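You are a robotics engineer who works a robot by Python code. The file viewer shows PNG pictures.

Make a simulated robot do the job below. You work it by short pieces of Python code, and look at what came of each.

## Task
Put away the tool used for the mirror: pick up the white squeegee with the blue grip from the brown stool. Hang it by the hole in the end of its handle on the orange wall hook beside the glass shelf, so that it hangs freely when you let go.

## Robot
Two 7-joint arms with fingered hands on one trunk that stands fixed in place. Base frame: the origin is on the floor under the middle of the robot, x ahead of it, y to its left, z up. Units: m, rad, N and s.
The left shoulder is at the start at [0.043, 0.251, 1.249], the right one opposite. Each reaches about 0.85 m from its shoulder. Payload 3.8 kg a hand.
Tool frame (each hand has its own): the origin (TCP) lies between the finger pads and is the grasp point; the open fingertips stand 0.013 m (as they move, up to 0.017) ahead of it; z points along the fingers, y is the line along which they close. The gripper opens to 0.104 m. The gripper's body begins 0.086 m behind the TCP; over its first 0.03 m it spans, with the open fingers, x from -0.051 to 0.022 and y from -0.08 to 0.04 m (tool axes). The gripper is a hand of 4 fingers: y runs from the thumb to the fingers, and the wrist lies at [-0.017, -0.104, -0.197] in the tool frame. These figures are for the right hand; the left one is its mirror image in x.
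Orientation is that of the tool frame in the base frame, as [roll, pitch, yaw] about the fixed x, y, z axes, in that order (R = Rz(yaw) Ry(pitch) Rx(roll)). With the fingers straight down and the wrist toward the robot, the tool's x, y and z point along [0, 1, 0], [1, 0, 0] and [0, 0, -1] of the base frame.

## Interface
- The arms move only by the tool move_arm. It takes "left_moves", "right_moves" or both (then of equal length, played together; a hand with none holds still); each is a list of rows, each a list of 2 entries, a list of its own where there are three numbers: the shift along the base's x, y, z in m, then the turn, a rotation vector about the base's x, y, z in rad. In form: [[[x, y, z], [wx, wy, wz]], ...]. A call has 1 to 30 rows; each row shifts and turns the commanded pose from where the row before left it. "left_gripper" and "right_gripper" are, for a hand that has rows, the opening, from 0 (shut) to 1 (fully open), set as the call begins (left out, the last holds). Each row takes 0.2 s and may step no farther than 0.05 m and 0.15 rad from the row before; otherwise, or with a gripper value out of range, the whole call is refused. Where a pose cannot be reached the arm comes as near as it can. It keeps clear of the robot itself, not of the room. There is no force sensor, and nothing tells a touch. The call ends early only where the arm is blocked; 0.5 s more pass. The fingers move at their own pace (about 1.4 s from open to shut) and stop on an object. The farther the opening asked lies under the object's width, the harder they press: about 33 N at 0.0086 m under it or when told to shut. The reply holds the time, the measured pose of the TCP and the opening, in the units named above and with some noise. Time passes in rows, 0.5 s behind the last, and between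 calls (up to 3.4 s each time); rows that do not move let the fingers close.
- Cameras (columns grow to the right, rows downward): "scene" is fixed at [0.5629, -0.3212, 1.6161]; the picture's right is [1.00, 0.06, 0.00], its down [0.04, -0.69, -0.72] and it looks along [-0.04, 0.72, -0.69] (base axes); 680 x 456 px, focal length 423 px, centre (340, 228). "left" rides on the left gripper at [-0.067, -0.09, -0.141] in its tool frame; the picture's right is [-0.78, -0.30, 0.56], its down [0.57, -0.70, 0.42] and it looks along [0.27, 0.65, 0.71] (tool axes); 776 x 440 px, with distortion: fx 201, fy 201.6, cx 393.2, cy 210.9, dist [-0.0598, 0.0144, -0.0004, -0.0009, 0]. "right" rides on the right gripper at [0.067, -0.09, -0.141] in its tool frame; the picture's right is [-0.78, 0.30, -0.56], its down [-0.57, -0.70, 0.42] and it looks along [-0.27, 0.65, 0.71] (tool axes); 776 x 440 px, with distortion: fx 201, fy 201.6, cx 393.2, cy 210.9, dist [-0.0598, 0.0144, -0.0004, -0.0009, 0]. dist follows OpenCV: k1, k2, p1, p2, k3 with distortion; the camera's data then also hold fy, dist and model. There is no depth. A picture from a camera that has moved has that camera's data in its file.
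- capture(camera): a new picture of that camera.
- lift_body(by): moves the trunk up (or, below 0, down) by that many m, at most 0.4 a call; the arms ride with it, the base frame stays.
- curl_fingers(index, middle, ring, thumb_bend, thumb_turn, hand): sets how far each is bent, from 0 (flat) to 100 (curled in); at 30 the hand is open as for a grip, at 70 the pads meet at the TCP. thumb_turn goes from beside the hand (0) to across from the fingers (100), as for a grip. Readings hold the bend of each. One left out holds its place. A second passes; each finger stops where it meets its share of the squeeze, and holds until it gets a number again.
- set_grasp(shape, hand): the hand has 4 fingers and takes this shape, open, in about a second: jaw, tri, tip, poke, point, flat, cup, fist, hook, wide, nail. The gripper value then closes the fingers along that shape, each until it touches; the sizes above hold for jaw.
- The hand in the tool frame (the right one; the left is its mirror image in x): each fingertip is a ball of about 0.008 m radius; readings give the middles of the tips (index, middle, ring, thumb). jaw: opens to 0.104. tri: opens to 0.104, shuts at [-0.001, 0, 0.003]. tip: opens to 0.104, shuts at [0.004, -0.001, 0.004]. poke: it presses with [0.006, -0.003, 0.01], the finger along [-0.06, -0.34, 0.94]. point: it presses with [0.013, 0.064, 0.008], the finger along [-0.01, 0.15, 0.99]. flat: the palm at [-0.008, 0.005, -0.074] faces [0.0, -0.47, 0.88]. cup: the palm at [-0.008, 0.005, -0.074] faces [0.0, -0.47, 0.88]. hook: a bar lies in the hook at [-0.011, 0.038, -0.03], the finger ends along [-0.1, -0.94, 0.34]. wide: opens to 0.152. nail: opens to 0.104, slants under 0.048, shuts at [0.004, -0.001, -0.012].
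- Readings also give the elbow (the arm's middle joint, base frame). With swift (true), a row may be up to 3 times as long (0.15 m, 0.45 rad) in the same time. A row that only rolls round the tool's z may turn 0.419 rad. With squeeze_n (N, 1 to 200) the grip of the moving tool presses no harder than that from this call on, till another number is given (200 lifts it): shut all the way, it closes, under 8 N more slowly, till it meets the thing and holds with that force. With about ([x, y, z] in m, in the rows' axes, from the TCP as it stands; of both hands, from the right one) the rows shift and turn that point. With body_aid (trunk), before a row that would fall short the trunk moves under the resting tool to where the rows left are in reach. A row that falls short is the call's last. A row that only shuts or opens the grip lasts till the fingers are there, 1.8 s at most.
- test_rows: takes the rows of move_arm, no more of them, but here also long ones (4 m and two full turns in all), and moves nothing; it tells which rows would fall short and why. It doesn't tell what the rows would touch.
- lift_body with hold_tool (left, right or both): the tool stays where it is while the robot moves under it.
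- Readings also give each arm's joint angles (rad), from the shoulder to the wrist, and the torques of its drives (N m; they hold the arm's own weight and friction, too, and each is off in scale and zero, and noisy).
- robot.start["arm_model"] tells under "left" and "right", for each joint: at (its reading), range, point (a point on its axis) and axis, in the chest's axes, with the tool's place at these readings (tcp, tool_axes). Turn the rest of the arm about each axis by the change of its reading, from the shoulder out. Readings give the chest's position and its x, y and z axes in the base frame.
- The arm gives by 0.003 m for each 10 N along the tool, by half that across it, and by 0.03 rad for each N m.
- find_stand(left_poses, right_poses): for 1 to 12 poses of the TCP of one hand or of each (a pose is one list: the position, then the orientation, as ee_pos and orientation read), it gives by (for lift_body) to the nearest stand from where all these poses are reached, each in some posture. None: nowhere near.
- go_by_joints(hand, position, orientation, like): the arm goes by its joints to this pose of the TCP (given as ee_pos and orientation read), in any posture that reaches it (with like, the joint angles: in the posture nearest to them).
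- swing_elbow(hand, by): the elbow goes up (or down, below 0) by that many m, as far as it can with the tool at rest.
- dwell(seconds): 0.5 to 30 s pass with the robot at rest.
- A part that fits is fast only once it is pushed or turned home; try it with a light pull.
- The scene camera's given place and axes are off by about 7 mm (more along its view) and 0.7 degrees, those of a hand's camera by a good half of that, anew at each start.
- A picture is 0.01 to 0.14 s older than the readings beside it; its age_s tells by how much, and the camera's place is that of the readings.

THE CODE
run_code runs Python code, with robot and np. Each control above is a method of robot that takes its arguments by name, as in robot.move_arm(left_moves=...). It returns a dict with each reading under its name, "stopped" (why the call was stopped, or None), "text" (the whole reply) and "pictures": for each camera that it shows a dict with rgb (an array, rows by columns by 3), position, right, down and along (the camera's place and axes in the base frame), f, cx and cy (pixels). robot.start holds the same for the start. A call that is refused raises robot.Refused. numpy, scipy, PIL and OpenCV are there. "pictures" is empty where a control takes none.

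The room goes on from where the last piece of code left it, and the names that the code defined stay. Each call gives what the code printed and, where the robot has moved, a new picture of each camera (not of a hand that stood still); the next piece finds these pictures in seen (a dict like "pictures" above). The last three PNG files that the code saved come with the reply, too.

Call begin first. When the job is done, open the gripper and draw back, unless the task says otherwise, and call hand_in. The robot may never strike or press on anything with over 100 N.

Request:
begin()

```text
The code runs in /workdir/runs/start0.
time_s: 0.0
left_ee_pos: [0.3014, 0.4504, 1.2114]
left_orientation: [-3.14, 0.002, 1.571]
left_gripper_width: 0.1036
left_shape: jaw
left_bend: [30.0, 30.0, 30.0, 30.0, 98.0]
left_fingertips: [[-0.0121, 0.0589, 0.0033], [0.0101, 0.0595, 0.0043], [0.0352, 0.0598, 0.0], [-0.0006, -0.0598, 0.0007]]
left_joint angles: [0.03, 1.227, 1.009, 2.304, 1.566, -1.969, 0.469]
left_joint torques: [5.68, 11.72, 5.05, 0.45, -0.62, 0.55, -0.16]
left_elbow: [0.0565, 0.5627, 1.1624]
right_ee_pos: [0.427, 0.0699, 1.2936]
right_orientation: [-3.141, -0.001, 1.574]
right_gripper_width: 0.1035
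right_shape: jaw
right_bend: [30.0, 30.0, 30.0, 30.0, 98.0]
right_fingertips: [[0.0121, 0.0594, 0.0037], [-0.0108, 0.0595, 0.0042], [-0.0347, 0.0593, 0.0], [-0.0003, -0.0604, 0.0016]]
right_joint angles: [2.136, 0.051, -1.326, 1.602, -1.71, 1.808, -1.623]
right_joint torques: [15.54, 2.56, 6.63, -2.35, -0.67, -0.12, 0.09]
right_elbow: [0.3229, -0.2381, 1.4106]
trunk travel left (down, up): [-0.4, 0.356]
chest position: [0.0264, 0.0025, 1.2496]
chest axes: [[0.9979, 0.0003, -0.0649], [-0.0004, 1.0, -0.0017], [0.0649, 0.0017, 0.9979]]
at 0 s; pictures: scene, right, left
```

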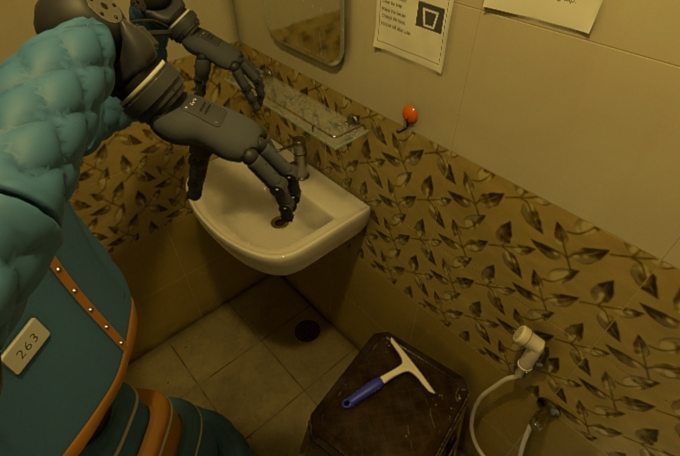

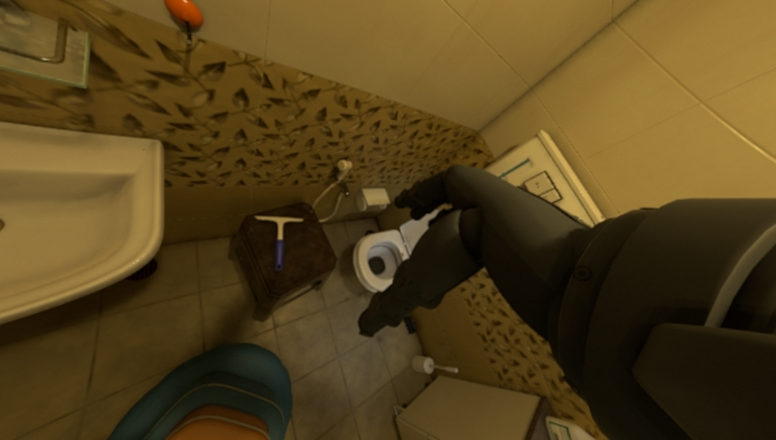

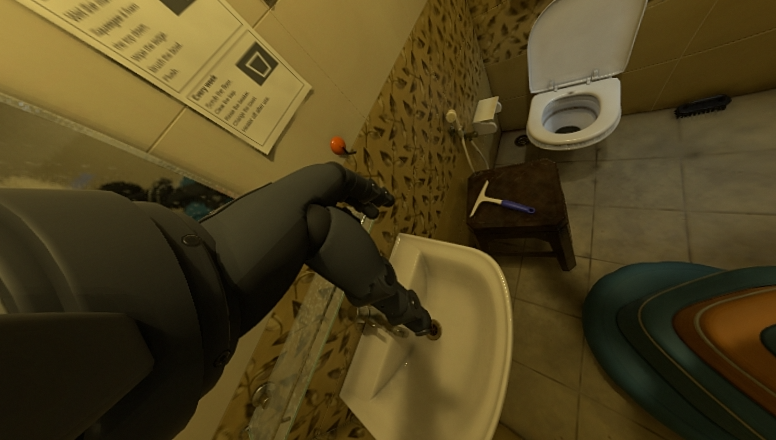

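```python
import numpy as np, cv2
from PIL import Image
s=robot.start
print(s.keys())
for k,v in s.items():
    if k not in('pictures',): print(k, v if k!='text' else '')
for c,p in s['pictures'].items():
    print(c,{k:(v if k!='rgb' else v.shape) for k,v in p.items()})
def crop(p,box,sc=4,name='c.png',gain=1.0):
    rgb=p['rgb'] if isinstance(p,dict) else p
    im=np.clip(np.array(rgb).astype(float)*gain,0,255).astype(np.uint8)
    im=Image.fromarray(im).crop(box)
    im=im.resize((im.width*sc,im.height*sc),Image.BICUBIC); im.save(name)
crop(s['pictures']['scene'],(320,320,460,430),6,'a.png',1.6)
crop(s['pictures']['scene'],(360,80,460,160),8,'b.png',1.6)
crop(s['pictures']['right'],(130,0,250,90),8,'c.png',1.6)
```

```text
dict_keys(['stopped', 'text', 'time_s', 'left_ee_pos', 'left_orientation', 'left_gripper_width', 'left_shape', 'left_bend', 'left_fingertips', 'left_joint angles', 'left_joint torques', 'left_elbow', 'right_ee_pos', 'right_orientation', 'right_gripper_width', 'right_shape', 'right_bend', 'right_fingertips', 'right_joint angles', 'right_joint torques', 'right_elbow', 'trunk travel left (down, up)', 'chest position', 'chest axes', 'pictures', 'arm_model'])
stopped None
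text 
time_s 0.0
left_ee_pos [0.3014, 0.4504, 1.2114]
left_orientation [-3.14, 0.002, 1.571]
left_gripper_width 0.1036
left_shape jaw
left_bend [30.0, 30.0, 30.0, 30.0, 98.0]
left_fingertips [[-0.0121, 0.0589, 0.0033], [0.0101, 0.0595, 0.0043], [0.0352, 0.0598, 0.0], [-0.0006, -0.0598, 0.0007]]
left_joint angles [0.03, 1.227, 1.009, 2.304, 1.566, -1.969, 0.469]
left_joint torques [5.68, 11.72, 5.05, 0.45, -0.62, 0.55, -0.16]
left_elbow [0.0565, 0.5627, 1.1624]
right_ee_pos [0.427, 0.0699, 1.2936]
right_orientation [-3.141, -0.001, 1.574]
right_gripper_width 0.1035
right_shape jaw
right_bend [30.0, 30.0, 30.0, 30.0, 98.0]
right_fingertips [[0.0121, 0.0594, 0.0037], [-0.0108, 0.0595, 0.0042], [-0.0347, 0.0593, 0.0], [-0.0003, -0.0604, 0.0016]]
right_joint angles [2.136, 0.051, -1.326, 1.602, -1.71, 1.808, -1.623]
right_joint torques [15.54, 2.56, 6.63, -2.35, -0.67, -0.12, 0.09]
right_elbow [0.3229, -0.2381, 1.4106]
trunk travel left (down, up) [-0.4, 0.356]
chest position [0.0264, 0.0025, 1.2496]
chest axes [[0.9979, 0.0003, -0.0649], [-0.0004, 1.0, -0.0017], [0.0649, 0.0017, 0.9979]]
arm_model {'left': {'at': [0.03037, 1.22679, 1.00793, 2.30401, 1.56486, -1.96821, 0.47002], 'range': [[-1.15192, 2.96706], [-0.40143, 2.56563], [-2.56563, 2.56563], [0.03491, 2.51327], [-2.86234, 2.86234], [-2.00713, 2.00713], [-3.00197, 3.00197]], 'point': [[0.017, 0.1795, 0.001], [0.0169, 0.2485, 0.0011], [0.018, 0.3396, -0.0313], [0.0355, 0.5606, -0.083], [0.0809, 0.547, 0.0047], [0.1557, 0.4621, 0.1725], [0.1917, 0.4622, 0.1309]], 'axis': [[0.0001, -1.0, -0.0017], [0.9995, 0.0001, 0.0327], [-0.0109, -0.942, 0.3356], [0.8617, -0.1791, -0.4747], [-0.3696, 0.4195, -0.8291], [-0.3424, -0.891, -0.2981], [-0.6535, -0.0021, 0.757]], 'slides': [False, False, False, False, False, False, False], 'tcp':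 [0.273, 0.4458, -0.0167], 'tool_axes': [[-0.0005, 1.0, 0.0024], [0.9978, 0.0003, 0.0663], [0.0663, 0.0024, -0.9978]]}, 'right': {'at': [2.13593, 0.04992, -1.3261, 1.60308, -1.71112, 1.80886, -1.62298], 'range': [[-1.15192, 2.96706], [-0.40143, 2.56563], [-2.56563, 2.56563], [0.03491, 2.51327], [-2.86234, 2.86234], [-2.00713, 2.00713], [-3.00197, 3.00197]], 'point': [[0.017, -0.1837, 0.0004], [0.017, -0.2528, 0.0003], [0.0985, -0.2577, 0.0522], [0.2859, -0.2405, 0.1802], [0.2996, -0.1487, 0.2167], [0.276, 0.0475, 0.2601], [0.3119, 0.0477, 0.2185]], 'axis': [[0.0001, -1.0, -0.0017], [0.5375, 0.0015, -0.8433], [0.8422, -0.0507, 0.5367], [-0.5317, -0.2434, 0.8112], [-0.1166, 0.9697, 0.2145], [-0.7562, 0.0534, -0.6521], [0.6531, 0.0028, -0.7572]], 'slides': [False, False, False, False, False, False, False], 'tcp': [0.3932, 0.065, 0.0709], 'tool_axes': [[-0.0009, 1.0, 0.003], [0.9978, 0.0007, 0.0659], [0.0659, 0.003, -0.9978]]}}
scene {'position': array([ 0.5629, -0.3212,  1.6161]), 'right': array([0.9982, 0.0593, 0.    ]), 'down': array([ 0.0412, -0.6937, -0.7191]), 'along': array([-0.0427,  0.7178, -0.6949]), 'f': 422.7, 'cx': 340.0, 'cy': 228.0, 'age_s': 0.03, 'rgb': (456, 680, 3)}
right {'position': array([0.3356, 0.1373, 1.432 ]), 'right': array([ 0.2979, -0.7749,  0.5574]), 'down': array([-0.7007, -0.5741, -0.4236]), 'along': array([ 0.6482, -0.2644, -0.7141]), 'f': 201.0, 'cx': 393.2, 'cy': 210.9, 'fy': 201.6, 'dist': array([-0.0598,  0.0144, -0.0004, -0.0009,  0.    ]), 'model': 'radial', 'age_s': 0.048, 'rgb': (440, 776, 3)}
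left {'position': array([0.2104, 0.384 , 1.3528]), 'right': array([-0.2959, -0.7772, -0.5554]), 'down': array([-0.7021,  0.5712, -0.4251]), 'along': array([ 0.6477,  0.2641, -0.7147]), 'f': 201.0, 'cx': 393.2, 'cy': 210.9, 'fy': 201.6, 'dist': array([-0.0598,  0.0144, -0.0004, -0.0009,  0.    ]), 'model': 'radial', 'age_s': 0.031, 'rgb': (440, 776, 3)}
at 0 s; pictures: a.png, b.png, c.png
```

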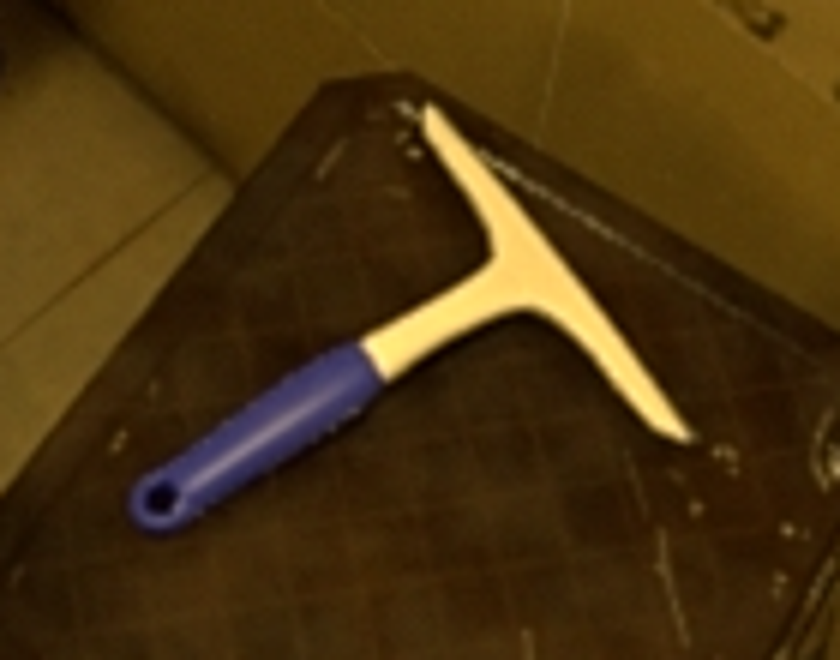

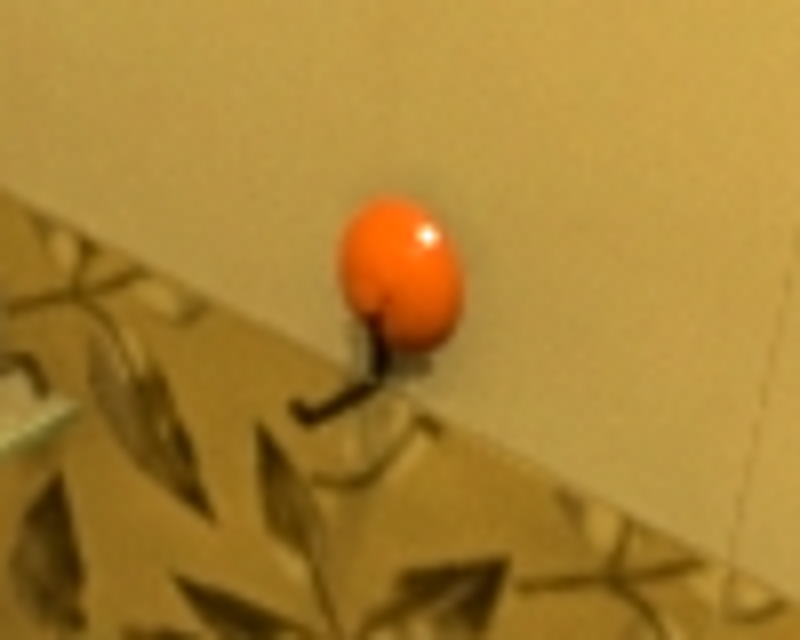

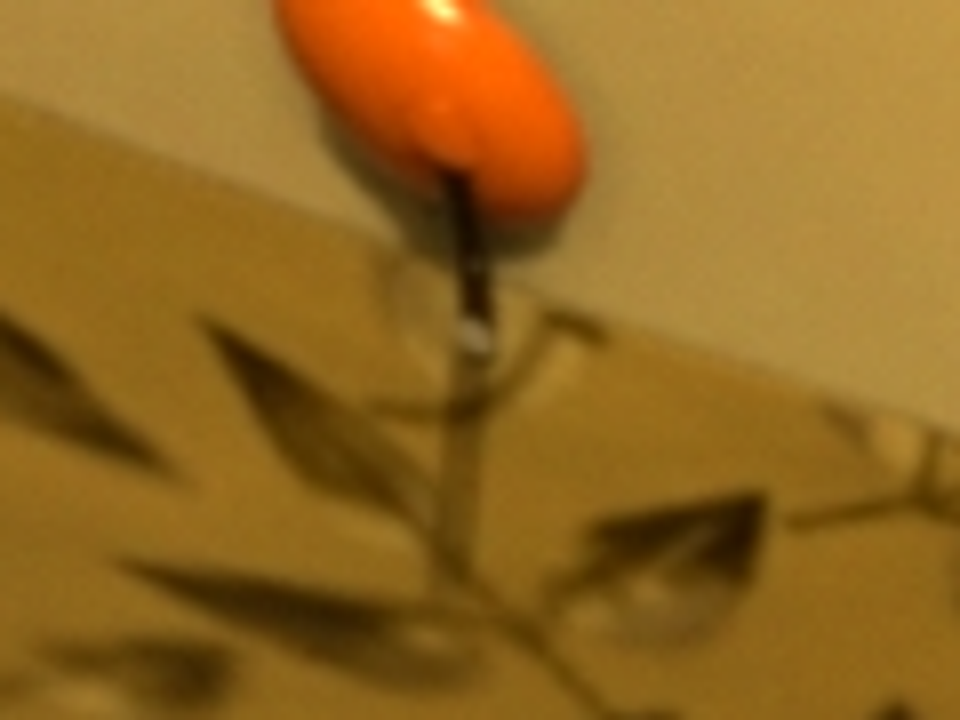

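```python
from scipy.spatial.transform import Rotation as Rot
def ray(p,u,v):
    if 'dist' in p:
        K=np.array([[p['f'],0,p['cx']],[0,p['fy'],p['cy']],[0,0,1.]])
        xy=cv2.undistortPointsIter(np.array([[[u,v]]],float),K,np.array(p['dist'],float),None,None,(cv2.TERM_CRITERIA_COUNT|cv2.TERM_CRITERIA_EPS,100,1e-9))[0,0]
    else:
        xy=np.array([(u-p['cx'])/p['f'],(v-p['cy'])/p['f']])
    d=xy[0]*np.array(p['right'])+xy[1]*np.array(p['down'])+np.array(p['along'])
    return np.array(p['position'],float),d/np.linalg.norm(d)
def proj(p,X):
    X=np.atleast_2d(X)-np.array(p['position'])
    c=np.stack([X@np.array(p['right']),X@np.array(p['down']),X@np.array(p['along'])],1)
    x=c[:,0]/c[:,2];y=c[:,1]/c[:,2]
    if 'dist' in p:
        k1,k2,p1,p2,k3=p['dist'];r2=x*x+y*y;f=1+k1*r2+k2*r2*r2+k3*r2**3
        xd=x*f+2*p1*x*y+p2*(r2+2*x*x);yd=y*f+p1*(r2+2*y*y)+2*p2*x*y
        return np.stack([p['f']*xd+p['cx'],p['fy']*yd+p['cy']],1)
    return np.stack([p['f']*x+p['cx'],p['f']*y+p['cy']],1)
def tri(obs):
    A=np.zeros((3,3));b=np.zeros(3);rs=[]
    for p,u,v in obs:
        o,d=ray(p,u,v);M=np.eye(3)-np.outer(d,d);A+=M;b+=M@o;rs.append((o,M))
    X=np.linalg.solve(A,b)
    return X,[round(float(np.linalg.norm(M@(X-o))),4) for o,M in rs]
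def onz(p,u,v,z):
    o,d=ray(p,u,v);return o+d*(z-o[2])/d[2]
np.set_printoptions(precision=4,suppress=True)
P0=s['pictures'];S=P0['scene'];Rr=P0['right'];L=P0['left']
crop(L,(310,120,380,180),10,'a.png',1.6)
crop(L,(455,160,555,240),8,'b.png',1.6)
crop(Rr,(235,195,335,285),8,'c.png',1.6)
print('dome',tri([(S,410,114),(L,338,146),(Rr,184,10)]))
print('hole',tri([(S,346.3,402.8),(L,532,210),(Rr,278.5,267)]))
print('blue',tri([(S,382,380),(L,502,202),(Rr,280,240)]))
print('tipL',tri([(S,391.5,337.5),(L,471,215),(Rr,256,217)]))
print('tipR',tri([(S,435,392.5),(L,488,181),(Rr,303,220)]))
```

```text
dome (array([0.6684, 0.5214, 1.1525]), [0.0033, 0.0032, 0.0056])
hole (array([0.5513, 0.1597, 0.5056]), [0.0022, 0.004, 0.0051])
blue (array([0.6452, 0.2224, 0.5161]), [0.0032, 0.0043, 0.0062])
tipL (array([0.6752, 0.3562, 0.5151]), [0.0034, 0.0044, 0.0067])
tipR (array([0.7867, 0.201 , 0.5   ]), [0.0057, 0.0064, 0.007])
at 0 s; pictures: a.png, b.png, c.png
```

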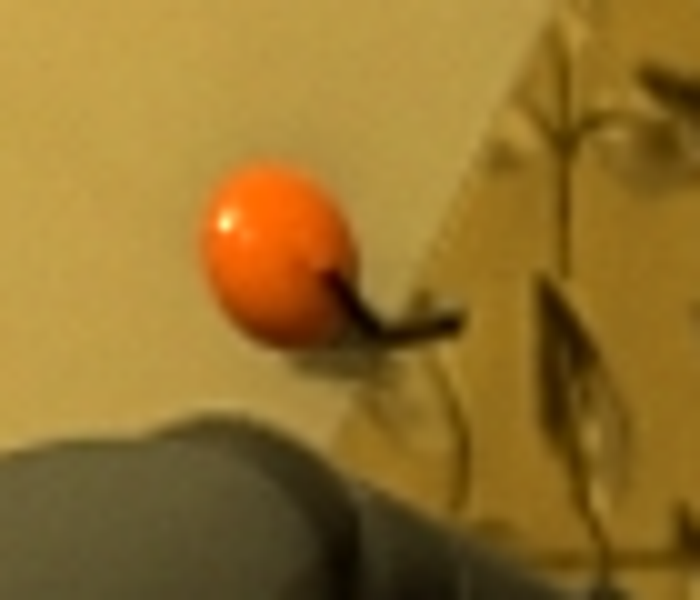

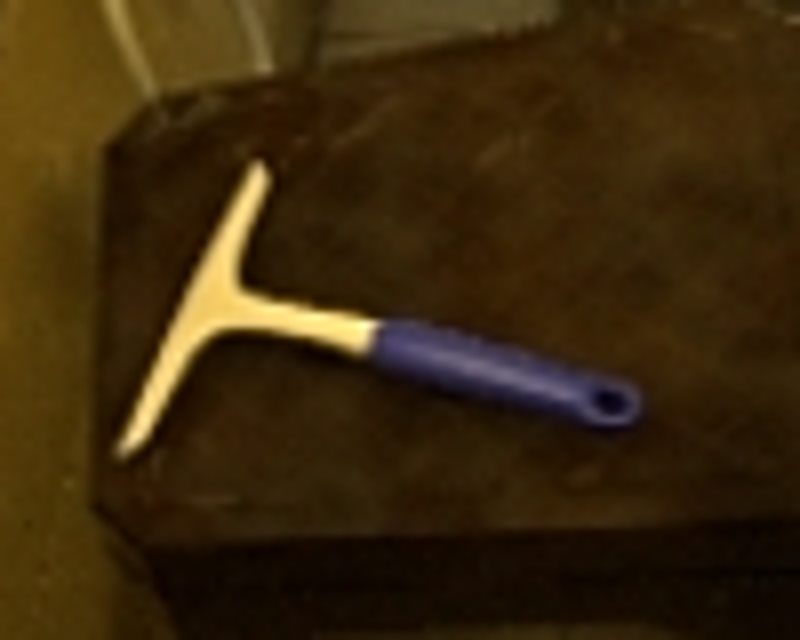

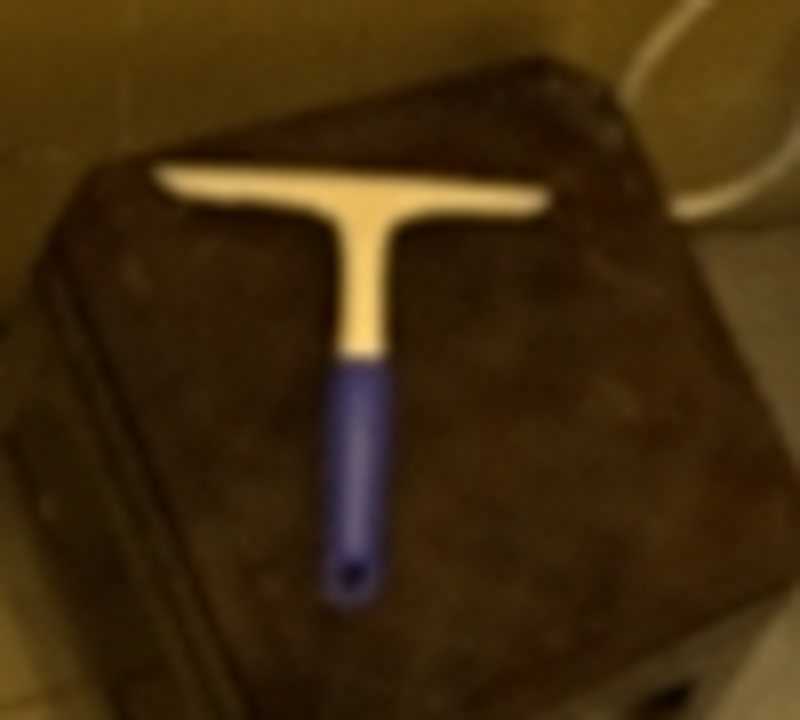

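```python
o=-0.5
print('elbow',tri([(S,407.25+o,127.9+o),(L,348+o,153.5+o)]))
print('tip',tri([(S,397+o,130.9+o),(L,356.2+o,152+o),(Rr,189.4+o,41.9+o)]))
print('root',tri([(S,406.8+o,119+o),(L,342.8+o,147.3+o),(Rr,187+o,21.8+o)]))
# border line in scene; assume horizontal
for z in (1.05,1.1,1.15):
    a=onz(S,440,145,z);b=onz(S,672,266,z);c=onz(Rr,130,11,z);d=onz(Rr,380,97,z)
    print(z,a,b,np.degrees(np.arctan2(*(b-a)[1::-1])),c,d,np.degrees(np.arctan2(*(d-c)[1::-1])))
crop(S,(0,0,680,456),2,'a.png',1.5)
crop(Rr,(0,0,776,440),2,'b.png',1.5)
crop(L,(0,0,776,440),2,'c.png',1.5)
```

```text
elbow (array([0.6622, 0.5198, 1.1234]), [0.0009, 0.0009])
tip (array([0.6409, 0.4944, 1.1268]), [0.0038, 0.0038, 0.0064])
root (array([0.6606, 0.5128, 1.1456]), [0.0035, 0.0036, 0.0064])
1.05 [0.7524 0.5663 1.05  ] [1.1182 0.202  1.05  ] -44.88222710195608 [0.6917 0.6507 1.05  ] [1.1118 0.2256 1.05  ] -45.342657088262506
1.1 [0.7357 0.4879 1.1   ] [1.0691 0.1558 1.1   ] -44.88222710195608 [0.6451 0.5835 1.1   ] [1.0102 0.2141 1.1   ] -45.34265708826253
1.15 [0.7189 0.4095 1.15  ] [1.0201 0.1096 1.15  ] -44.882227101956076 [0.5985 0.5163 1.15  ] [0.9086 0.2025 1.15  ] -45.34265708826252
at 0 s; pictures: a.png, b.png, c.png
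```

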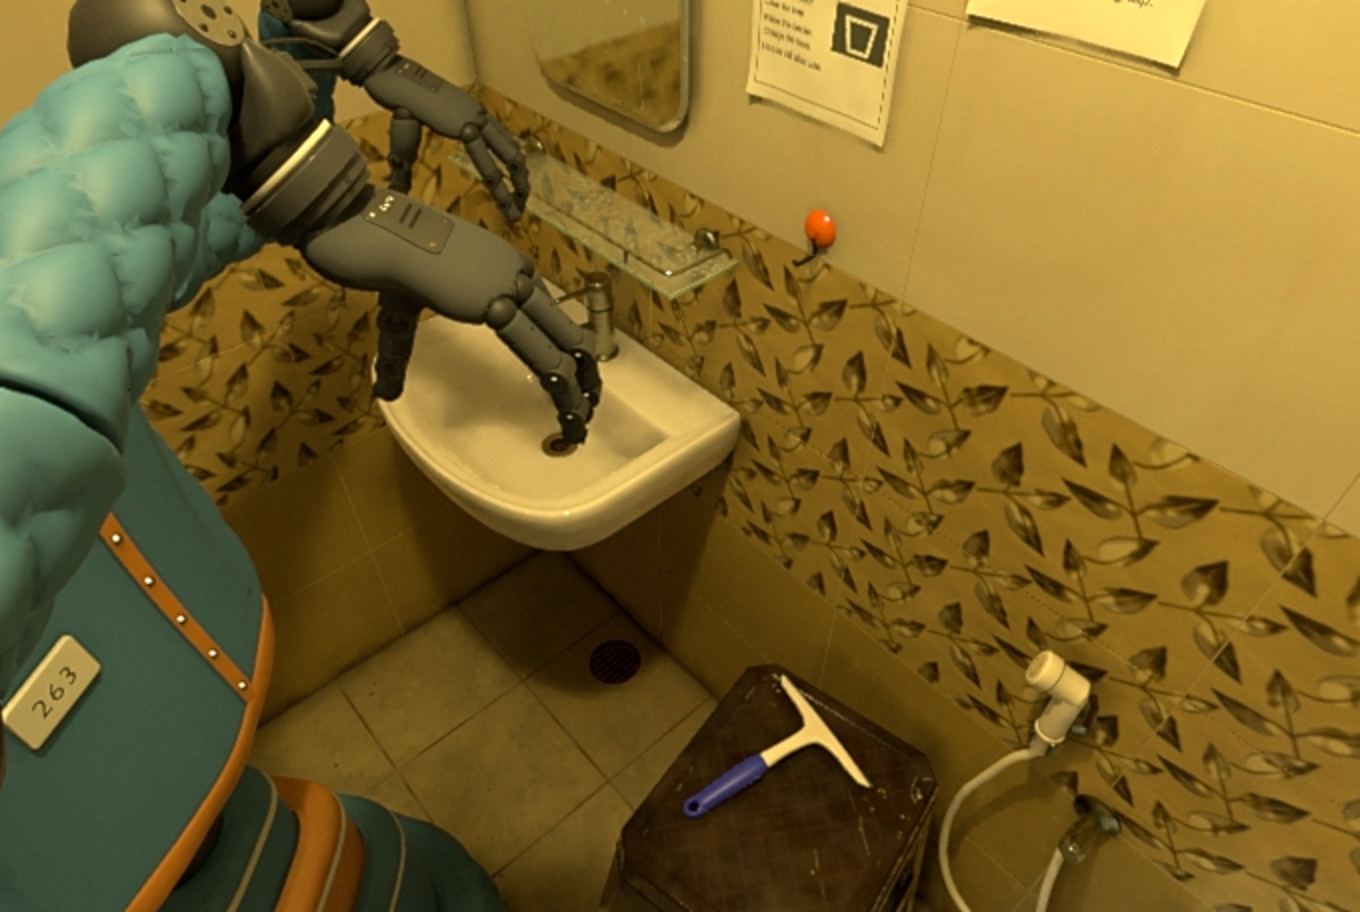

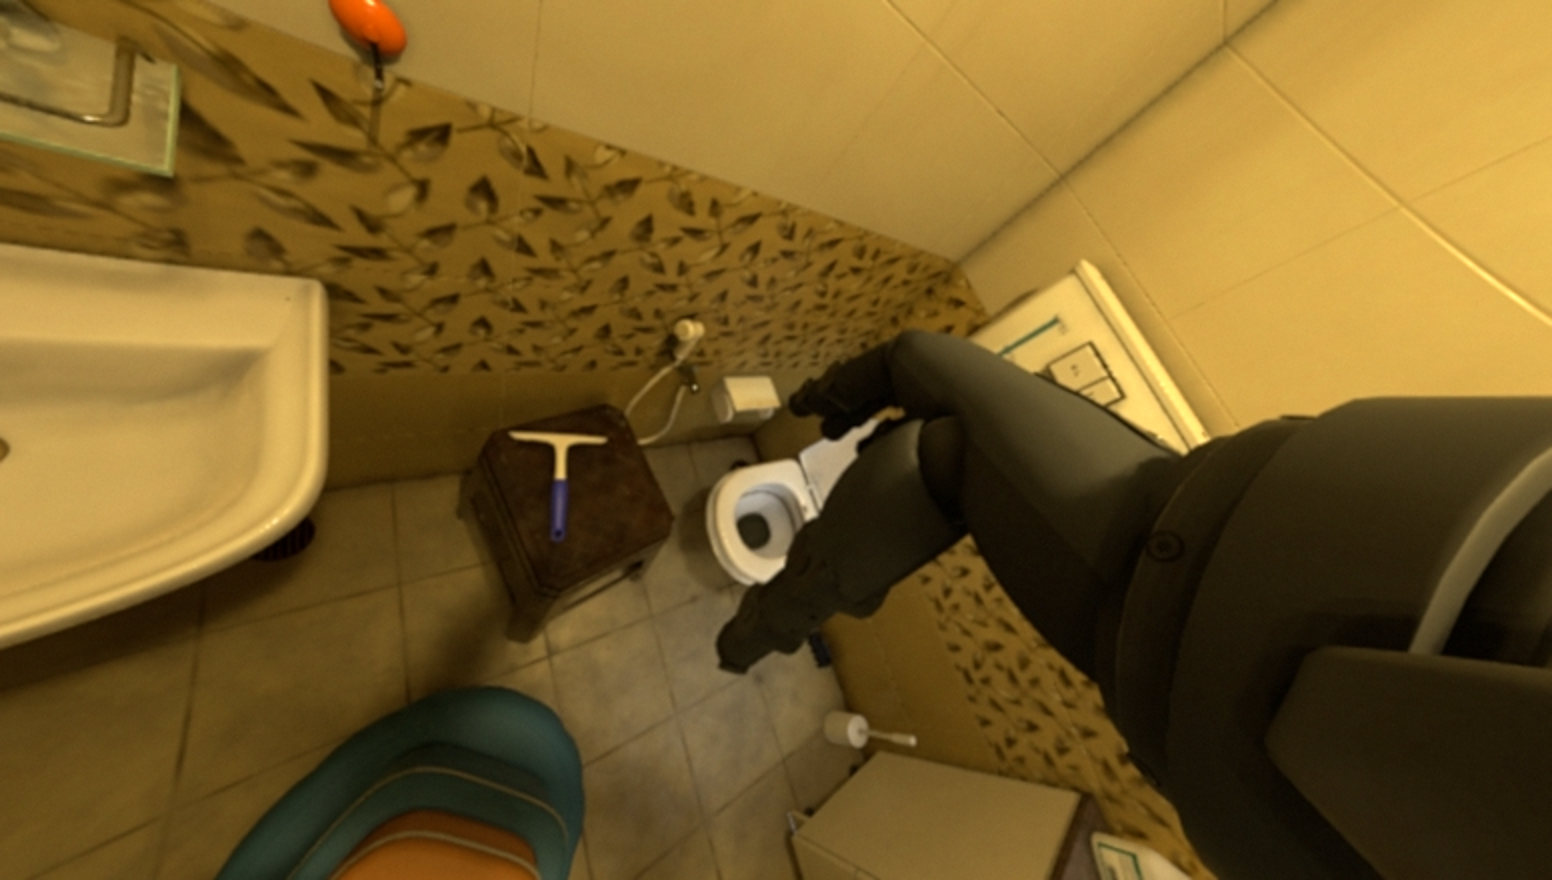

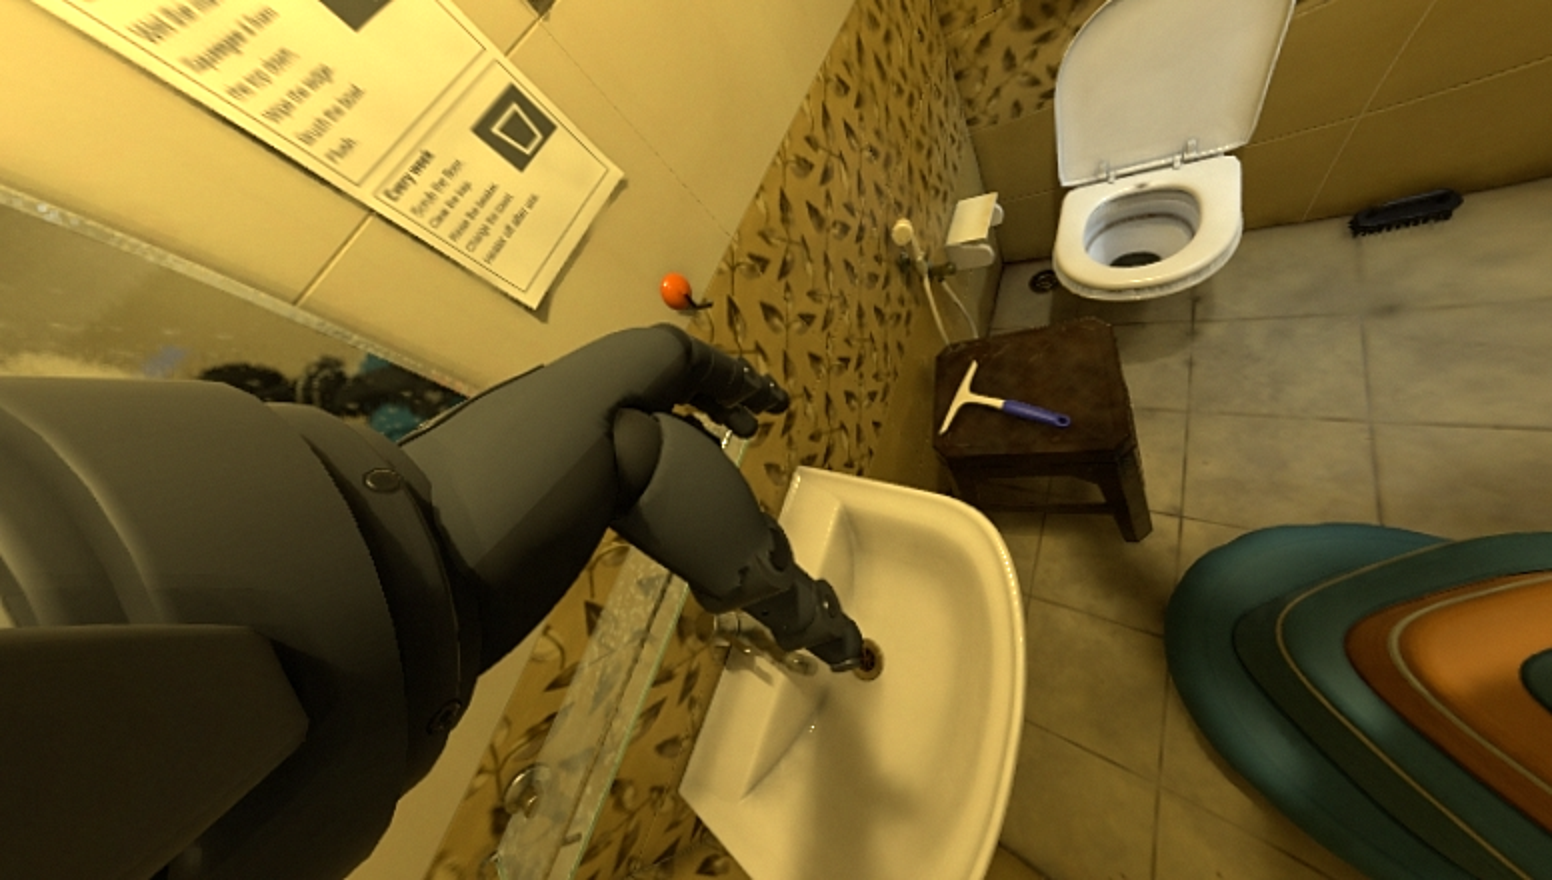

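```python
nW=np.array([-1,-1,0])/2**.5; tW=np.array([1,-1,0])/2**.5; H0=np.array([0.662,0.520,1.123])
def W(X): X=np.array(X)-H0; return np.array([X@tW,X@nW,X[2]+H0[2]])
def show(n,r): print(n,r[0],'wallframe',W(r[0]),r[1])
show('sink back right',tri([(S,370,207),(Rr,161,140),(L,400,233)]))
show('drain',tri([(S,280,222),(L,434,330)]))
show('shelf front right',tri([(S,336.5,149),(Rr,87,88)]))
show('shelf back right',tri([(S,368.5,131),(Rr,89,33)]))
for u,v in [(290,262),(270,259),(240,247),(215,228),(195,203),(320,245)]:
    X=onz(S,u,v,0.83);print('sink rim',X,W(X))
for u,v in [(490,256),(505,280),(512,320),(508,380),(495,430)]:
    X=onz(L,u,v,0.83);print('sink rim L',X,W(X))
for u,v in [(375,334),(388,333),(465,382),(468,392),(312,416)]:
    X=onz(S,u,v,0.495);print('stool',X,W(X))
def rpy(R): return Rot.from_matrix(R).as_euler('xyz')
def mk(x=None,y=None,z=None):
    if x is None: x=np.cross(y,z)
    if y is None: y=np.cross(z,x)
    R=np.stack([x,y,z],1).astype(float); return R/np.linalg.norm(R,axis=0)
hd=np.array([np.cos(np.radians(33.5)),np.sin(np.radians(33.5)),0]); up=np.array([0,0,1.])
G=np.array([0.61,0.2,0.51]); Hh=np.array([0.64,0.495,1.06])
for hand in('left','right'):
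  for sg in(1,-1):
    Rg=mk(x=sg*hd,z=-up); Rh=mk(x=-sg*up,z=-nW)
    for nm,p,R in(('grasp',G,Rg),('hang',Hh,Rh)):
        try:
            r=robot.find_stand(**{hand+'_poses':[list(map(float,p))+list(map(float,rpy(R)))]}); print(hand,sg,nm,r['text'] if isinstance(r,dict) else r)
        except Exception as e: print(hand,sg,nm,'ERR',e)
```

```text
sink back right [0.5975 0.586  0.8212] wallframe [-0.0923 -0.001   0.8212] [0.0046, 0.0091, 0.0054]
drain [0.3103 0.6606 0.6813] wallframe [-0.3482  0.1493  0.6813] [0.0001, 0.0001]
shelf front right [0.5052 0.5031 1.0693] wallframe [-0.0989  0.1228  1.0693] [0.0012, 0.0012]
shelf back right [0.5782 0.573  1.078 ] wallframe [-0.0967  0.0218  1.078 ] [0.0003, 0.0003]
sink rim [0.3985 0.3628 0.83  ] [-0.0752  0.2975  0.83  ]
sink rim [0.3474 0.3697 0.83  ] [-0.1162  0.3287  0.83  ]
sink rim [0.2635 0.4058 0.83  ] [-0.2011  0.3625  0.83  ]
sink rim [0.1807 0.471  0.83  ] [-0.3057  0.375   0.83  ]
sink rim [0.0959 0.5687 0.83  ] [-0.4347  0.3659  0.83  ]
sink rim [0.467 0.425 0.83 ] [-0.0707  0.205   0.83  ]
sink rim L [0.3757 0.3903 0.83  ] [-0.1108  0.2941  0.83  ]
sink rim L [0.3129 0.3934 0.83  ] [-0.1573  0.3364  0.83  ]
sink rim L [0.2394 0.4276 0.83  ] [-0.2335  0.3642  0.83  ]
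sink rim L [0.1547 0.4942 0.83  ] [-0.3405  0.3769  0.83  ]
sink rim L [0.0975 0.5592 0.83  ] [-0.4269  0.3715  0.83  ]
stool [0.6273 0.3817 0.495 ] [0.0733 0.1223 0.495 ]
stool [0.6667 0.3875 0.495 ] [0.097  0.0903 0.495 ]
stool [0.8763 0.2442 0.495 ] [0.3465 0.0435 0.495 ]
stool [0.8801 0.2159 0.495 ] [0.3692 0.0608 0.495 ]
stool [0.4629 0.1266 0.495 ] [0.1374 0.4189 0.495 ]
left 1 grasp by: -0.3
solution.py:74: UserWarning: Gimbal lock detected. Setting third angle to zero since it is not possible to uniquely determine all angles.
left 1 hang by: -0.2
left -1 grasp by: -0.3
left -1 hang by: 0.0
right 1 grasp by: None
right 1 hang by: None
right -1 grasp by: None
right -1 hang by: None
at 0 s; pictures: scene
```

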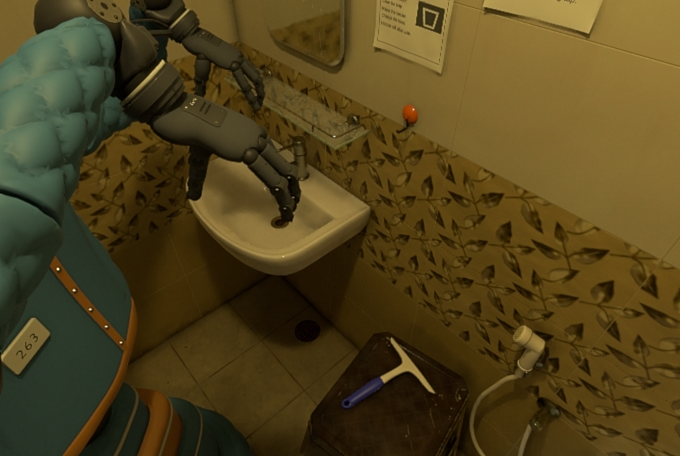

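```python
from scipy.optimize import least_squares
import warnings; warnings.filterwarnings('ignore')
AM=s['arm_model']
def fk(hand,q,chest):
    m=AM[hand];R=np.eye(3);t=np.zeros(3);pts=[]
    for i in range(7):
        p=np.array(m['point'][i]);a=np.array(m['axis'][i]);a=a/np.linalg.norm(a)
        pts.append(R@p+t)
        Ri=Rot.from_rotvec(a*(q[i]-m['at'][i])).as_matrix()
        t=R@(p-Ri@p)+t;R=R@Ri
    cp,cR=chest
    tcp=R@np.array(m['tcp'])+t; Rt=R@np.array(m['tool_axes']).T
    return cp+cR@tcp,cR@Rt,np.array([cp+cR@p for p in pts])
def chest_of(r): return np.array(r['chest position']),np.array(r['chest axes']).T
def ik(hand,p,R,chest,q0,elb=None):
    rg=np.array(AM[hand]['range'])
    def f(q):
        a,b,pts=fk(hand,q,chest)
        e=[(a-p),0.3*Rot.from_matrix(b@R.T).as_rotvec(),0.0005*(q-q0)]
        if elb is not None: e.append(0.01*(pts[3]-elb))
        return np.concatenate(e)
    r=least_squares(f,np.clip(q0,rg[:,0]+.03,rg[:,1]-.03),bounds=(rg[:,0]+.02,rg[:,1]-.02))
    return r.x,np.linalg.norm(r.fun[:6])
ch=chest_of(s)
print(fk('left',s['left_joint angles'],ch))
rng=np.random.default_rng(0)
def survey(hand,p,R,chest,n=25):
    rg=np.array(AM[hand]['range']);out=[]
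    for i in range(n):
        q0=rng.uniform(rg[:,0],rg[:,1]);q,e=ik(hand,p,R,chest,q0)
        if e<2e-3:
            pts=fk(hand,q,chest)[2];out.append((q,pts[3],pts[5]))
    out.sort(key=lambda a:(np.sign(a[0][5]),a[0][2]))
    for q,e,w in out: print(np.round(q,2),'elb',np.round(e,2),'wr',np.round(w,2))
print('hang sg1 z0');survey('left',Hh,mk(x=-up,z=-nW),ch)
print('hang sg1 -0.15');survey('left',Hh,mk(x=-up,z=-nW),(ch[0]+[0,0,-.15],ch[1]))
print('grasp sg1 -0.33');survey('left',G,mk(x=hd,z=-up),(ch[0]+[0,0,-.33],ch[1]))
print('grasp sg-1 -0.33');survey('left',G,mk(x=-hd,z=-up),(ch[0]+[0.05,0,-.33],ch[1]))
```

```text
(array([0.2973, 0.4484, 1.2145]), array([[ 0.0004,  1.    ,  0.0009],
       [ 1.    , -0.0004,  0.0014],
       [ 0.0014,  0.0009, -1.    ]]), array([[0.0434, 0.182 , 1.2492],
       [0.0432, 0.251 , 1.2492],
       [0.0422, 0.3421, 1.2166],
       [0.0562, 0.563 , 1.1636],
       [0.1071, 0.5496, 1.2482],
       [0.1926, 0.465 , 1.411 ],
       [0.2258, 0.465 , 1.3671]]))
hang sg1 z0
[ 1.13  0.52 -1.27  1.01 -0.32 -1.89 -2.93] elb [0.3  0.39 1.11] wr [0.57 0.28 1.04]
[ 1.07  0.5  -1.15  1.01 -0.43 -1.87 -2.98] elb [0.3  0.38 1.1 ] wr [0.57 0.28 1.04]
[ 1.07  0.5  -1.15  1.01 -0.43 -1.87 -2.98] elb [0.3  0.38 1.1 ] wr [0.57 0.28 1.04]
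[ 0.78  0.08 -0.03  1.01 -1.46 -1.42  2.98] elb [0.28 0.28 1.03] wr [0.57 0.28 1.04]
[ 0.78  0.08 -0.03  1.01 -1.47 -1.42  2.98] elb [0.28 0.28 1.03] wr [0.57 0.28 1.04]
[ 0.78  0.08 -0.03  1.01 -1.47 -1.42  2.98] elb [0.28 0.28 1.03] wr [0.57 0.28 1.04]
[ 0.78  0.08 -0.03  1.01 -1.47 -1.42  2.98] elb [0.28 0.28 1.03] wr [0.57 0.28 1.04]
[ 0.79 -0.03  0.18  1.01 -1.68 -1.3   2.98] elb [0.28 0.25 1.03] wr [0.57 0.28 1.04]
[ 1.48 -0.38  2.06  1.01  2.52 -0.94 -2.46] elb [0.35 0.16 1.19] wr [0.57 0.28 1.04]
[ 1.63 -0.27  2.43  1.01  2.11 -1.07 -2.31] elb [0.36 0.18 1.22] wr [0.57 0.28 1.04]
[ 1.66 -0.23  2.55  1.01  2.   -1.13 -2.28] elb [0.36 0.19 1.23] wr [0.57 0.28 1.04]
[ 1.14  0.52 -1.3   1.01  2.84  1.89  0.22] elb [0.3  0.39 1.12] wr [0.57 0.28 1.04]
[ 0.78  0.06  0.01  1.01  1.64  1.4  -0.16] elb [0.28 0.27 1.03] wr [0.57 0.28 1.04]
[ 1.04 -0.38  1.09  1.01  0.5   0.91  0.13] elb [0.31 0.16 1.09] wr [0.57 0.28 1.04]
[ 1.04 -0.38  1.09  1.01  0.5   0.91  0.13] elb [0.31 0.16 1.09] wr [0.57 0.28 1.04]
[ 1.63 -0.27  2.44  1.01 -1.04  1.08  0.83] elb [0.36 0.18 1.23] wr [0.57 0.28 1.04]
hang sg1 -0.15
[ 1.8   0.61 -2.05  1.26  0.4  -1.99 -2.79] elb [0.32 0.41 1.13] wr [0.57 0.28 1.04]
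[ 1.26  0.61 -1.09  1.26 -0.43 -1.98  2.98] elb [0.31 0.41 1.01] wr [0.57 0.28 1.04]
[ 1.26  0.61 -1.09  1.26 -0.43 -1.98  2.98] elb [0.31 0.41 1.01] wr [0.57 0.28 1.04]
[ 1.26  0.61 -1.09  1.26 -0.43 -1.98  2.98] elb [0.31 0.41 1.01] wr [0.57 0.28 1.04]
[ 1.22  0.59 -1.01  1.26 -0.5  -1.96  2.94] elb [0.31 0.41 1.  ] wr [0.57 0.28 1.04]
[ 0.94  0.21 -0.21  1.26 -1.23 -1.58  2.62] elb [0.3  0.31 0.92] wr [0.57 0.28 1.04]
[ 2.02  0.44 -2.55  1.26 -2.29  1.82  0.6 ] elb [0.33 0.37 1.19] wr [0.57 0.28 1.04]
[ 1.88  0.57 -2.21  1.26 -2.59  1.95  0.44] elb [0.32 0.4  1.15] wr [0.57 0.28 1.04]
[ 1.81  0.6  -2.08  1.26 -2.71  1.98  0.37] elb [0.32 0.41 1.13] wr [0.57 0.28 1.04]
[ 1.79  0.61 -2.05  1.26 -2.74  1.99  0.35] elb [0.32 0.41 1.13] wr [0.57 0.28 1.04]
[ 1.28  0.62 -1.13  1.26  2.74  1.99 -0.14] elb [0.31 0.42 1.02] wr [0.57 0.28 1.04]
[ 0.92  0.05  0.02  1.26  1.69  1.41 -0.56] elb [0.31 0.27 0.91] wr [0.57 0.28 1.04]
[ 0.96 -0.16  0.34  1.26  1.38  1.18 -0.55] elb [0.31 0.21 0.92] wr [0.57 0.28 1.04]
[ 1.1  -0.38  0.76  1.26  0.95  0.92 -0.43] elb [0.32 0.15 0.96] wr [0.57 0.28 1.04]
[ 2.02 -0.3   2.55  1.26 -1.16  1.03  0.72] elb [0.34 0.17 1.19] wr [0.57 0.28 1.04]
grasp sg1 -0.33
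[ 1.26  0.58 -1.6   1.05  1.87 -0.68 -0.77] elb [0.31 0.4  0.81] wr [0.57 0.3  0.71]
[ 0.97  0.51 -0.97  1.05  1.39 -0.96 -0.75] elb [0.28 0.39 0.75] wr [0.57 0.3  0.71]
[ 0.78  0.28 -0.35  1.05  0.92 -1.25 -0.89] elb [0.27 0.33 0.7 ] wr [0.57 0.3  0.71]
[ 0.75  0.19 -0.18  1.05  0.78 -1.32 -0.95] elb [0.27 0.31 0.69] wr [0.57 0.3  0.71]
[ 0.75  0.14 -0.09  1.05  0.7  -1.36 -1.  ] elb [0.27 0.29 0.69] wr [0.57 0.3  0.71]
[ 0.75 -0.02  0.21  1.05  0.43 -1.46 -1.15] elb [0.27 0.25 0.69] wr [0.57 0.3  0.71]
[ 0.8  -0.14  0.45  1.05  0.22 -1.5  -1.28] elb [0.28 0.22 0.7 ] wr [0.57 0.3  0.71]
[ 1.65  0.4  -2.51  1.05  0.01  0.42  1.72] elb [0.35 0.36 0.9 ] wr [0.57 0.3  0.71]
[ 1.59  0.46 -2.34  1.05 -0.34  0.44  1.94] elb [0.34 0.38 0.89] wr [0.57 0.3  0.71]
[ 1.5   0.52 -2.11  1.05 -0.71  0.49  2.15] elb [0.33 0.39 0.86] wr [0.57 0.3  0.71]
[ 0.93  0.48 -0.87  1.05 -1.82  1.01  2.38] elb [0.28 0.38 0.74] wr [0.57 0.3  0.71]
[ 0.8   0.33 -0.46  1.05 -2.13  1.2   2.29] elb [0.27 0.34 0.71] wr [0.57 0.3  0.71]
[ 1.01 -0.36  1.06  1.05  2.84  1.49  1.54] elb [0.3  0.16 0.75] wr [0.57 0.3  0.71]
[ 1.01 -0.36  1.06  1.05  2.84  1.49  1.54] elb [0.3  0.16 0.75] wr [0.57 0.3  0.71]
[ 1.45 -0.38  2.    1.05  2.16  1.22  1.17] elb [0.35 0.16 0.85] wr [0.57 0.3  0.71]
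[ 1.54 -0.33  2.21  1.05  2.01  1.13  1.12] elb [0.35 0.17 0.87] wr [0.57 0.3  0.71]
[ 1.66 -0.21  2.55  1.05  1.75  0.96  1.06] elb [0.36 0.2  0.9 ] wr [0.57 0.3  0.71]
grasp sg-1 -0.33
[ 1.05 -0.18 -0.3   0.46 -0.27 -1.95  2.39] elb [0.37 0.18 0.77] wr [0.65 0.1  0.71]
[ 1.04 -0.22 -0.14  0.46 -0.44 -1.94  2.35] elb [0.37 0.18 0.77] wr [0.65 0.1  0.71]
[ 1.42 -0.38  2.38  0.41 -2.84 -1.52  2.39] elb [0.39 0.15 0.83] wr [0.66 0.1  0.71]
[ 1.42 -0.38  2.38  0.41 -2.84 -1.52  2.39] elb [0.39 0.15 0.83] wr [0.66 0.1  0.71]
[ 1.46 -0.12 -2.55  0.46 -1.05  1.6  -0.48] elb [0.4  0.2  0.84] wr [0.65 0.1  0.71]
[ 1.4  -0.06 -2.16  0.46 -1.44  1.69 -0.44] elb [0.4  0.21 0.83] wr [0.65 0.1  0.71]
[ 1.39 -0.06 -2.13  0.46 -1.47  1.7  -0.44] elb [0.4  0.21 0.83] wr [0.65 0.1  0.71]
[ 1.39 -0.05 -2.12  0.46 -1.48  1.7  -0.44] elb [0.4  0.21 0.83] wr [0.65 0.1  0.71]
[ 1.38 -0.05 -2.07  0.46 -1.53  1.71 -0.44] elb [0.4  0.21 0.82] wr [0.65 0.1  0.71]
[ 1.35 -0.03 -1.91  0.46 -1.69  1.75 -0.44] elb [0.4  0.21 0.82] wr [0.65 0.1  0.71]
[ 1.33 -0.03 -1.84  0.46 -1.76  1.77 -0.45] elb [0.4  0.21 0.82] wr [0.65 0.1  0.71]
[ 1.3  -0.02 -1.72  0.46 -1.88  1.8  -0.45] elb [0.4  0.21 0.81] wr [0.65 0.1  0.71]
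[ 1.12 -0.08 -0.81  0.46 -2.84  1.95 -0.61] elb [0.38 0.2  0.78] wr [0.65 0.1  0.71]
[ 1.09 -0.38  0.66  0.46  1.88  1.8  -0.91] elb [0.37 0.15 0.78] wr [0.65 0.1  0.71]
[ 1.46 -0.37  2.55  0.46  0.14  1.48 -0.72] elb [0.39 0.15 0.84] wr [0.65 0.1  0.71]
[ 1.46 -0.37  2.55  0.46  0.14  1.48 -0.72] elb [0.39 0.15 0.84] wr [0.65 0.1  0.71]
at 0 s; pictures: none, as the robot has not moved
```

```python
last=s
def upd(r):
    global last
    if 'left_ee_pos' in r: last=r
    return r
def pose(hand,r=None):
    r=r or last
    return np.array(r[hand+'_ee_pos']),Rot.from_euler('xyz',r[hand+'_orientation']).as_matrix()
def rows_to(p0,R0,p1,R1,step=0.03,astep=0.1,nmin=1):
    d=np.array(p1)-p0;w=Rot.from_matrix(R1@R0.T).as_rotvec()
    n=int(max(nmin,np.ceil(np.linalg.norm(d)/step),np.ceil(np.linalg.norm(w)/astep)))
    return [[(d/n).tolist(),(w/n).tolist()] for _ in range(n)]
def brief(r,hand='left'):
    print('stopped',r.get('stopped'),'t',r['time_s'],'pos',r[hand+'_ee_pos'],'ori',r[hand+'_orientation'],'w',r[hand+'_gripper_width'],'\n  q',r[hand+'_joint angles'],'elb',r[hand+'_elbow'],'chest',r['chest position'],'\n  tq',r[hand+'_joint torques'])
def goto(hand,p=None,R=None,step=0.03,astep=0.1,test=False,quiet=False,**kw):
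    p0,R0=pose(hand)
    rows=rows_to(p0,R0,p0 if p is None else p,R0 if R is None else R,step,astep)
    if test:
        r=robot.test_rows(**{hand+'_moves':rows[:30]});print(r['text']);return r
    while rows:
        r=upd(robot.move_arm(**{hand+'_moves':rows[:30]},**kw));rows=rows[30:]
        if r['stopped']: break
    if not quiet or r['stopped']: brief(r,hand)
    return r
goto('right',[0.40,-0.30,1.2],test=True)
r=goto('right',[0.40,-0.30,1.2])
print(r['text'])
goto('left',[0.45,0.25,1.2],test=True)
```

```text
every row is in reach
right fingertips at the last pose, as now bent (base frame): [[0.457, -0.29, 1.197], [0.458, -0.313, 1.196], [0.457, -0.337, 1.2], [0.338, -0.303, 1.199]]
stopped None t 3.7 pos [0.4, -0.3023, 1.1998] ori [-3.141, -0.001, 1.574] w 0.1035 
  q [2.021, 1.321, -1.398, 2.335, -1.67, 1.557, -2.135] elb [0.1408, -0.5545, 1.2961] chest [0.0271, -0.0001, 1.2476] 
  tq [10.32, -4.29, 6.42, -2.04, -0.47, -0.38, 0.1]
time_s: 3.7
left_ee_pos: [0.301, 0.4489, 1.2121]
left_orientation: [-3.14, 0.002, 1.571]
left_gripper_width: 0.1036
left_shape: jaw
left_bend: [30.0, 30.0, 30.0, 30.0, 98.0]
left_fingertips: [[-0.0121, 0.0589, 0.0033], [0.0101, 0.0595, 0.0043], [0.0352, 0.0598, 0.0], [-0.0006, -0.0598, 0.0007]]
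left_joint angles: [0.031, 1.23, 1.007, 2.299, 1.567, -1.969, 0.469]
left_joint torques: [5.84, 11.13, 4.85, 0.46, -0.6, 0.55, -0.13]
left_elbow: [0.0553, 0.5641, 1.1617]
right_ee_pos: [0.4, -0.3023, 1.1998]
right_orientation: [-3.141, -0.001, 1.574]
right_gripper_width: 0.1035
right_shape: jaw
right_bend: [30.0, 30.0, 30.0, 30.0, 98.0]
right_fingertips: [[0.0121, 0.0594, 0.0037], [-0.0108, 0.0595, 0.0042], [-0.0354, 0.0594, 0.0003], [-0.0003, -0.0604, 0.0016]]
right_joint angles: [2.021, 1.321, -1.398, 2.335, -1.67, 1.557, -2.135]
right_joint torques: [10.32, -4.29, 6.42, -2.04, -0.47, -0.38, 0.1]
right_elbow: [0.1408, -0.5545, 1.2961]
right joints allow a turn about the tool's z of: [5.411, -0.698]
trunk travel left (down, up): [-0.4, 0.356]
chest position: [0.0271, -0.0001, 1.2476]
chest axes: [[0.9979, -0.0001, -0.0651], [0.0001, 1.0, -0.0003], [0.0651, 0.0003, 0.9979]]
every row is in reach
left fingertips at the last pose, as now bent (base frame): [[0.508, 0.238, 1.199], [0.509, 0.261, 1.198], [0.509, 0.285, 1.202], [0.389, 0.25, 1.201]]
at 4 s; pictures: scene, right
```

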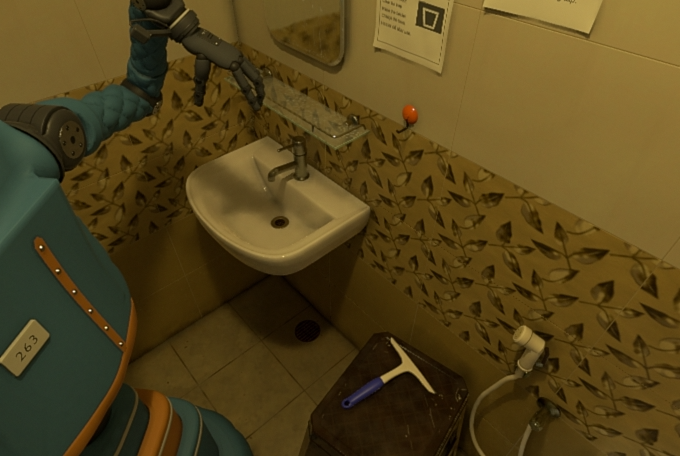

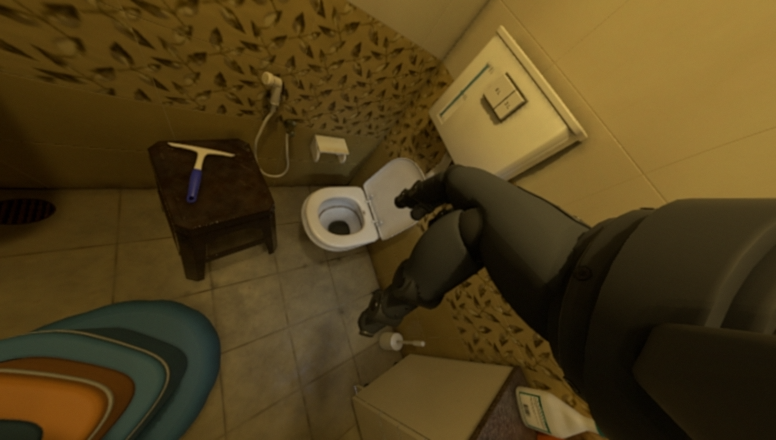

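```python
R1=seen['right']
show('cab corner',tri([(Rr,440,377),(R1,411,355)]))
show('cab corner2',tri([(Rr,539,397),(R1,514,367)]))
show('bottle',tri([(Rr,547,418),(R1,518,387)]))
show('cistern corner',tri([(Rr,542,131),(R1,501,26)]))
r=goto('left',[0.47,0.22,1.17])
crop(R1,(330,300,630,440),4,'a.png',1.8)
crop(Rr,(350,330,650,440),4,'b.png',1.8)
```

```text
cab corner [ 0.5049 -1.1885  0.112 ] wallframe [1.097  1.3191 0.112 ] [0.0022, 0.0022]
cab corner2 [ 0.5164 -1.2083  0.7755] wallframe [1.1191 1.325  0.7755] [0.0031, 0.0031]
bottle [ 0.437  -1.1088  0.8444] wallframe [0.9926 1.3109 0.8444] [0.0018, 0.0018]
cistern corner [ 1.1968 -0.3239  1.3494] wallframe [0.9749 0.2186 1.3494] [0.0013, 0.0013]
stopped None t 6.9 pos [0.4689, 0.2201, 1.1719] ori [-3.14, 0.0, 1.571] w 0.1036 
  q [-0.534, 2.307, 0.833, 2.178, 1.471, -1.044, 1.288] elb [0.1913, 0.4733, 1.429] chest [0.026, 0.0001, 1.25] 
  tq [12.09, 3.95, 6.96, -2.02, -0.93, 0.09, -0.17]
at 7 s; pictures: scene, left, a.png, b.png
```

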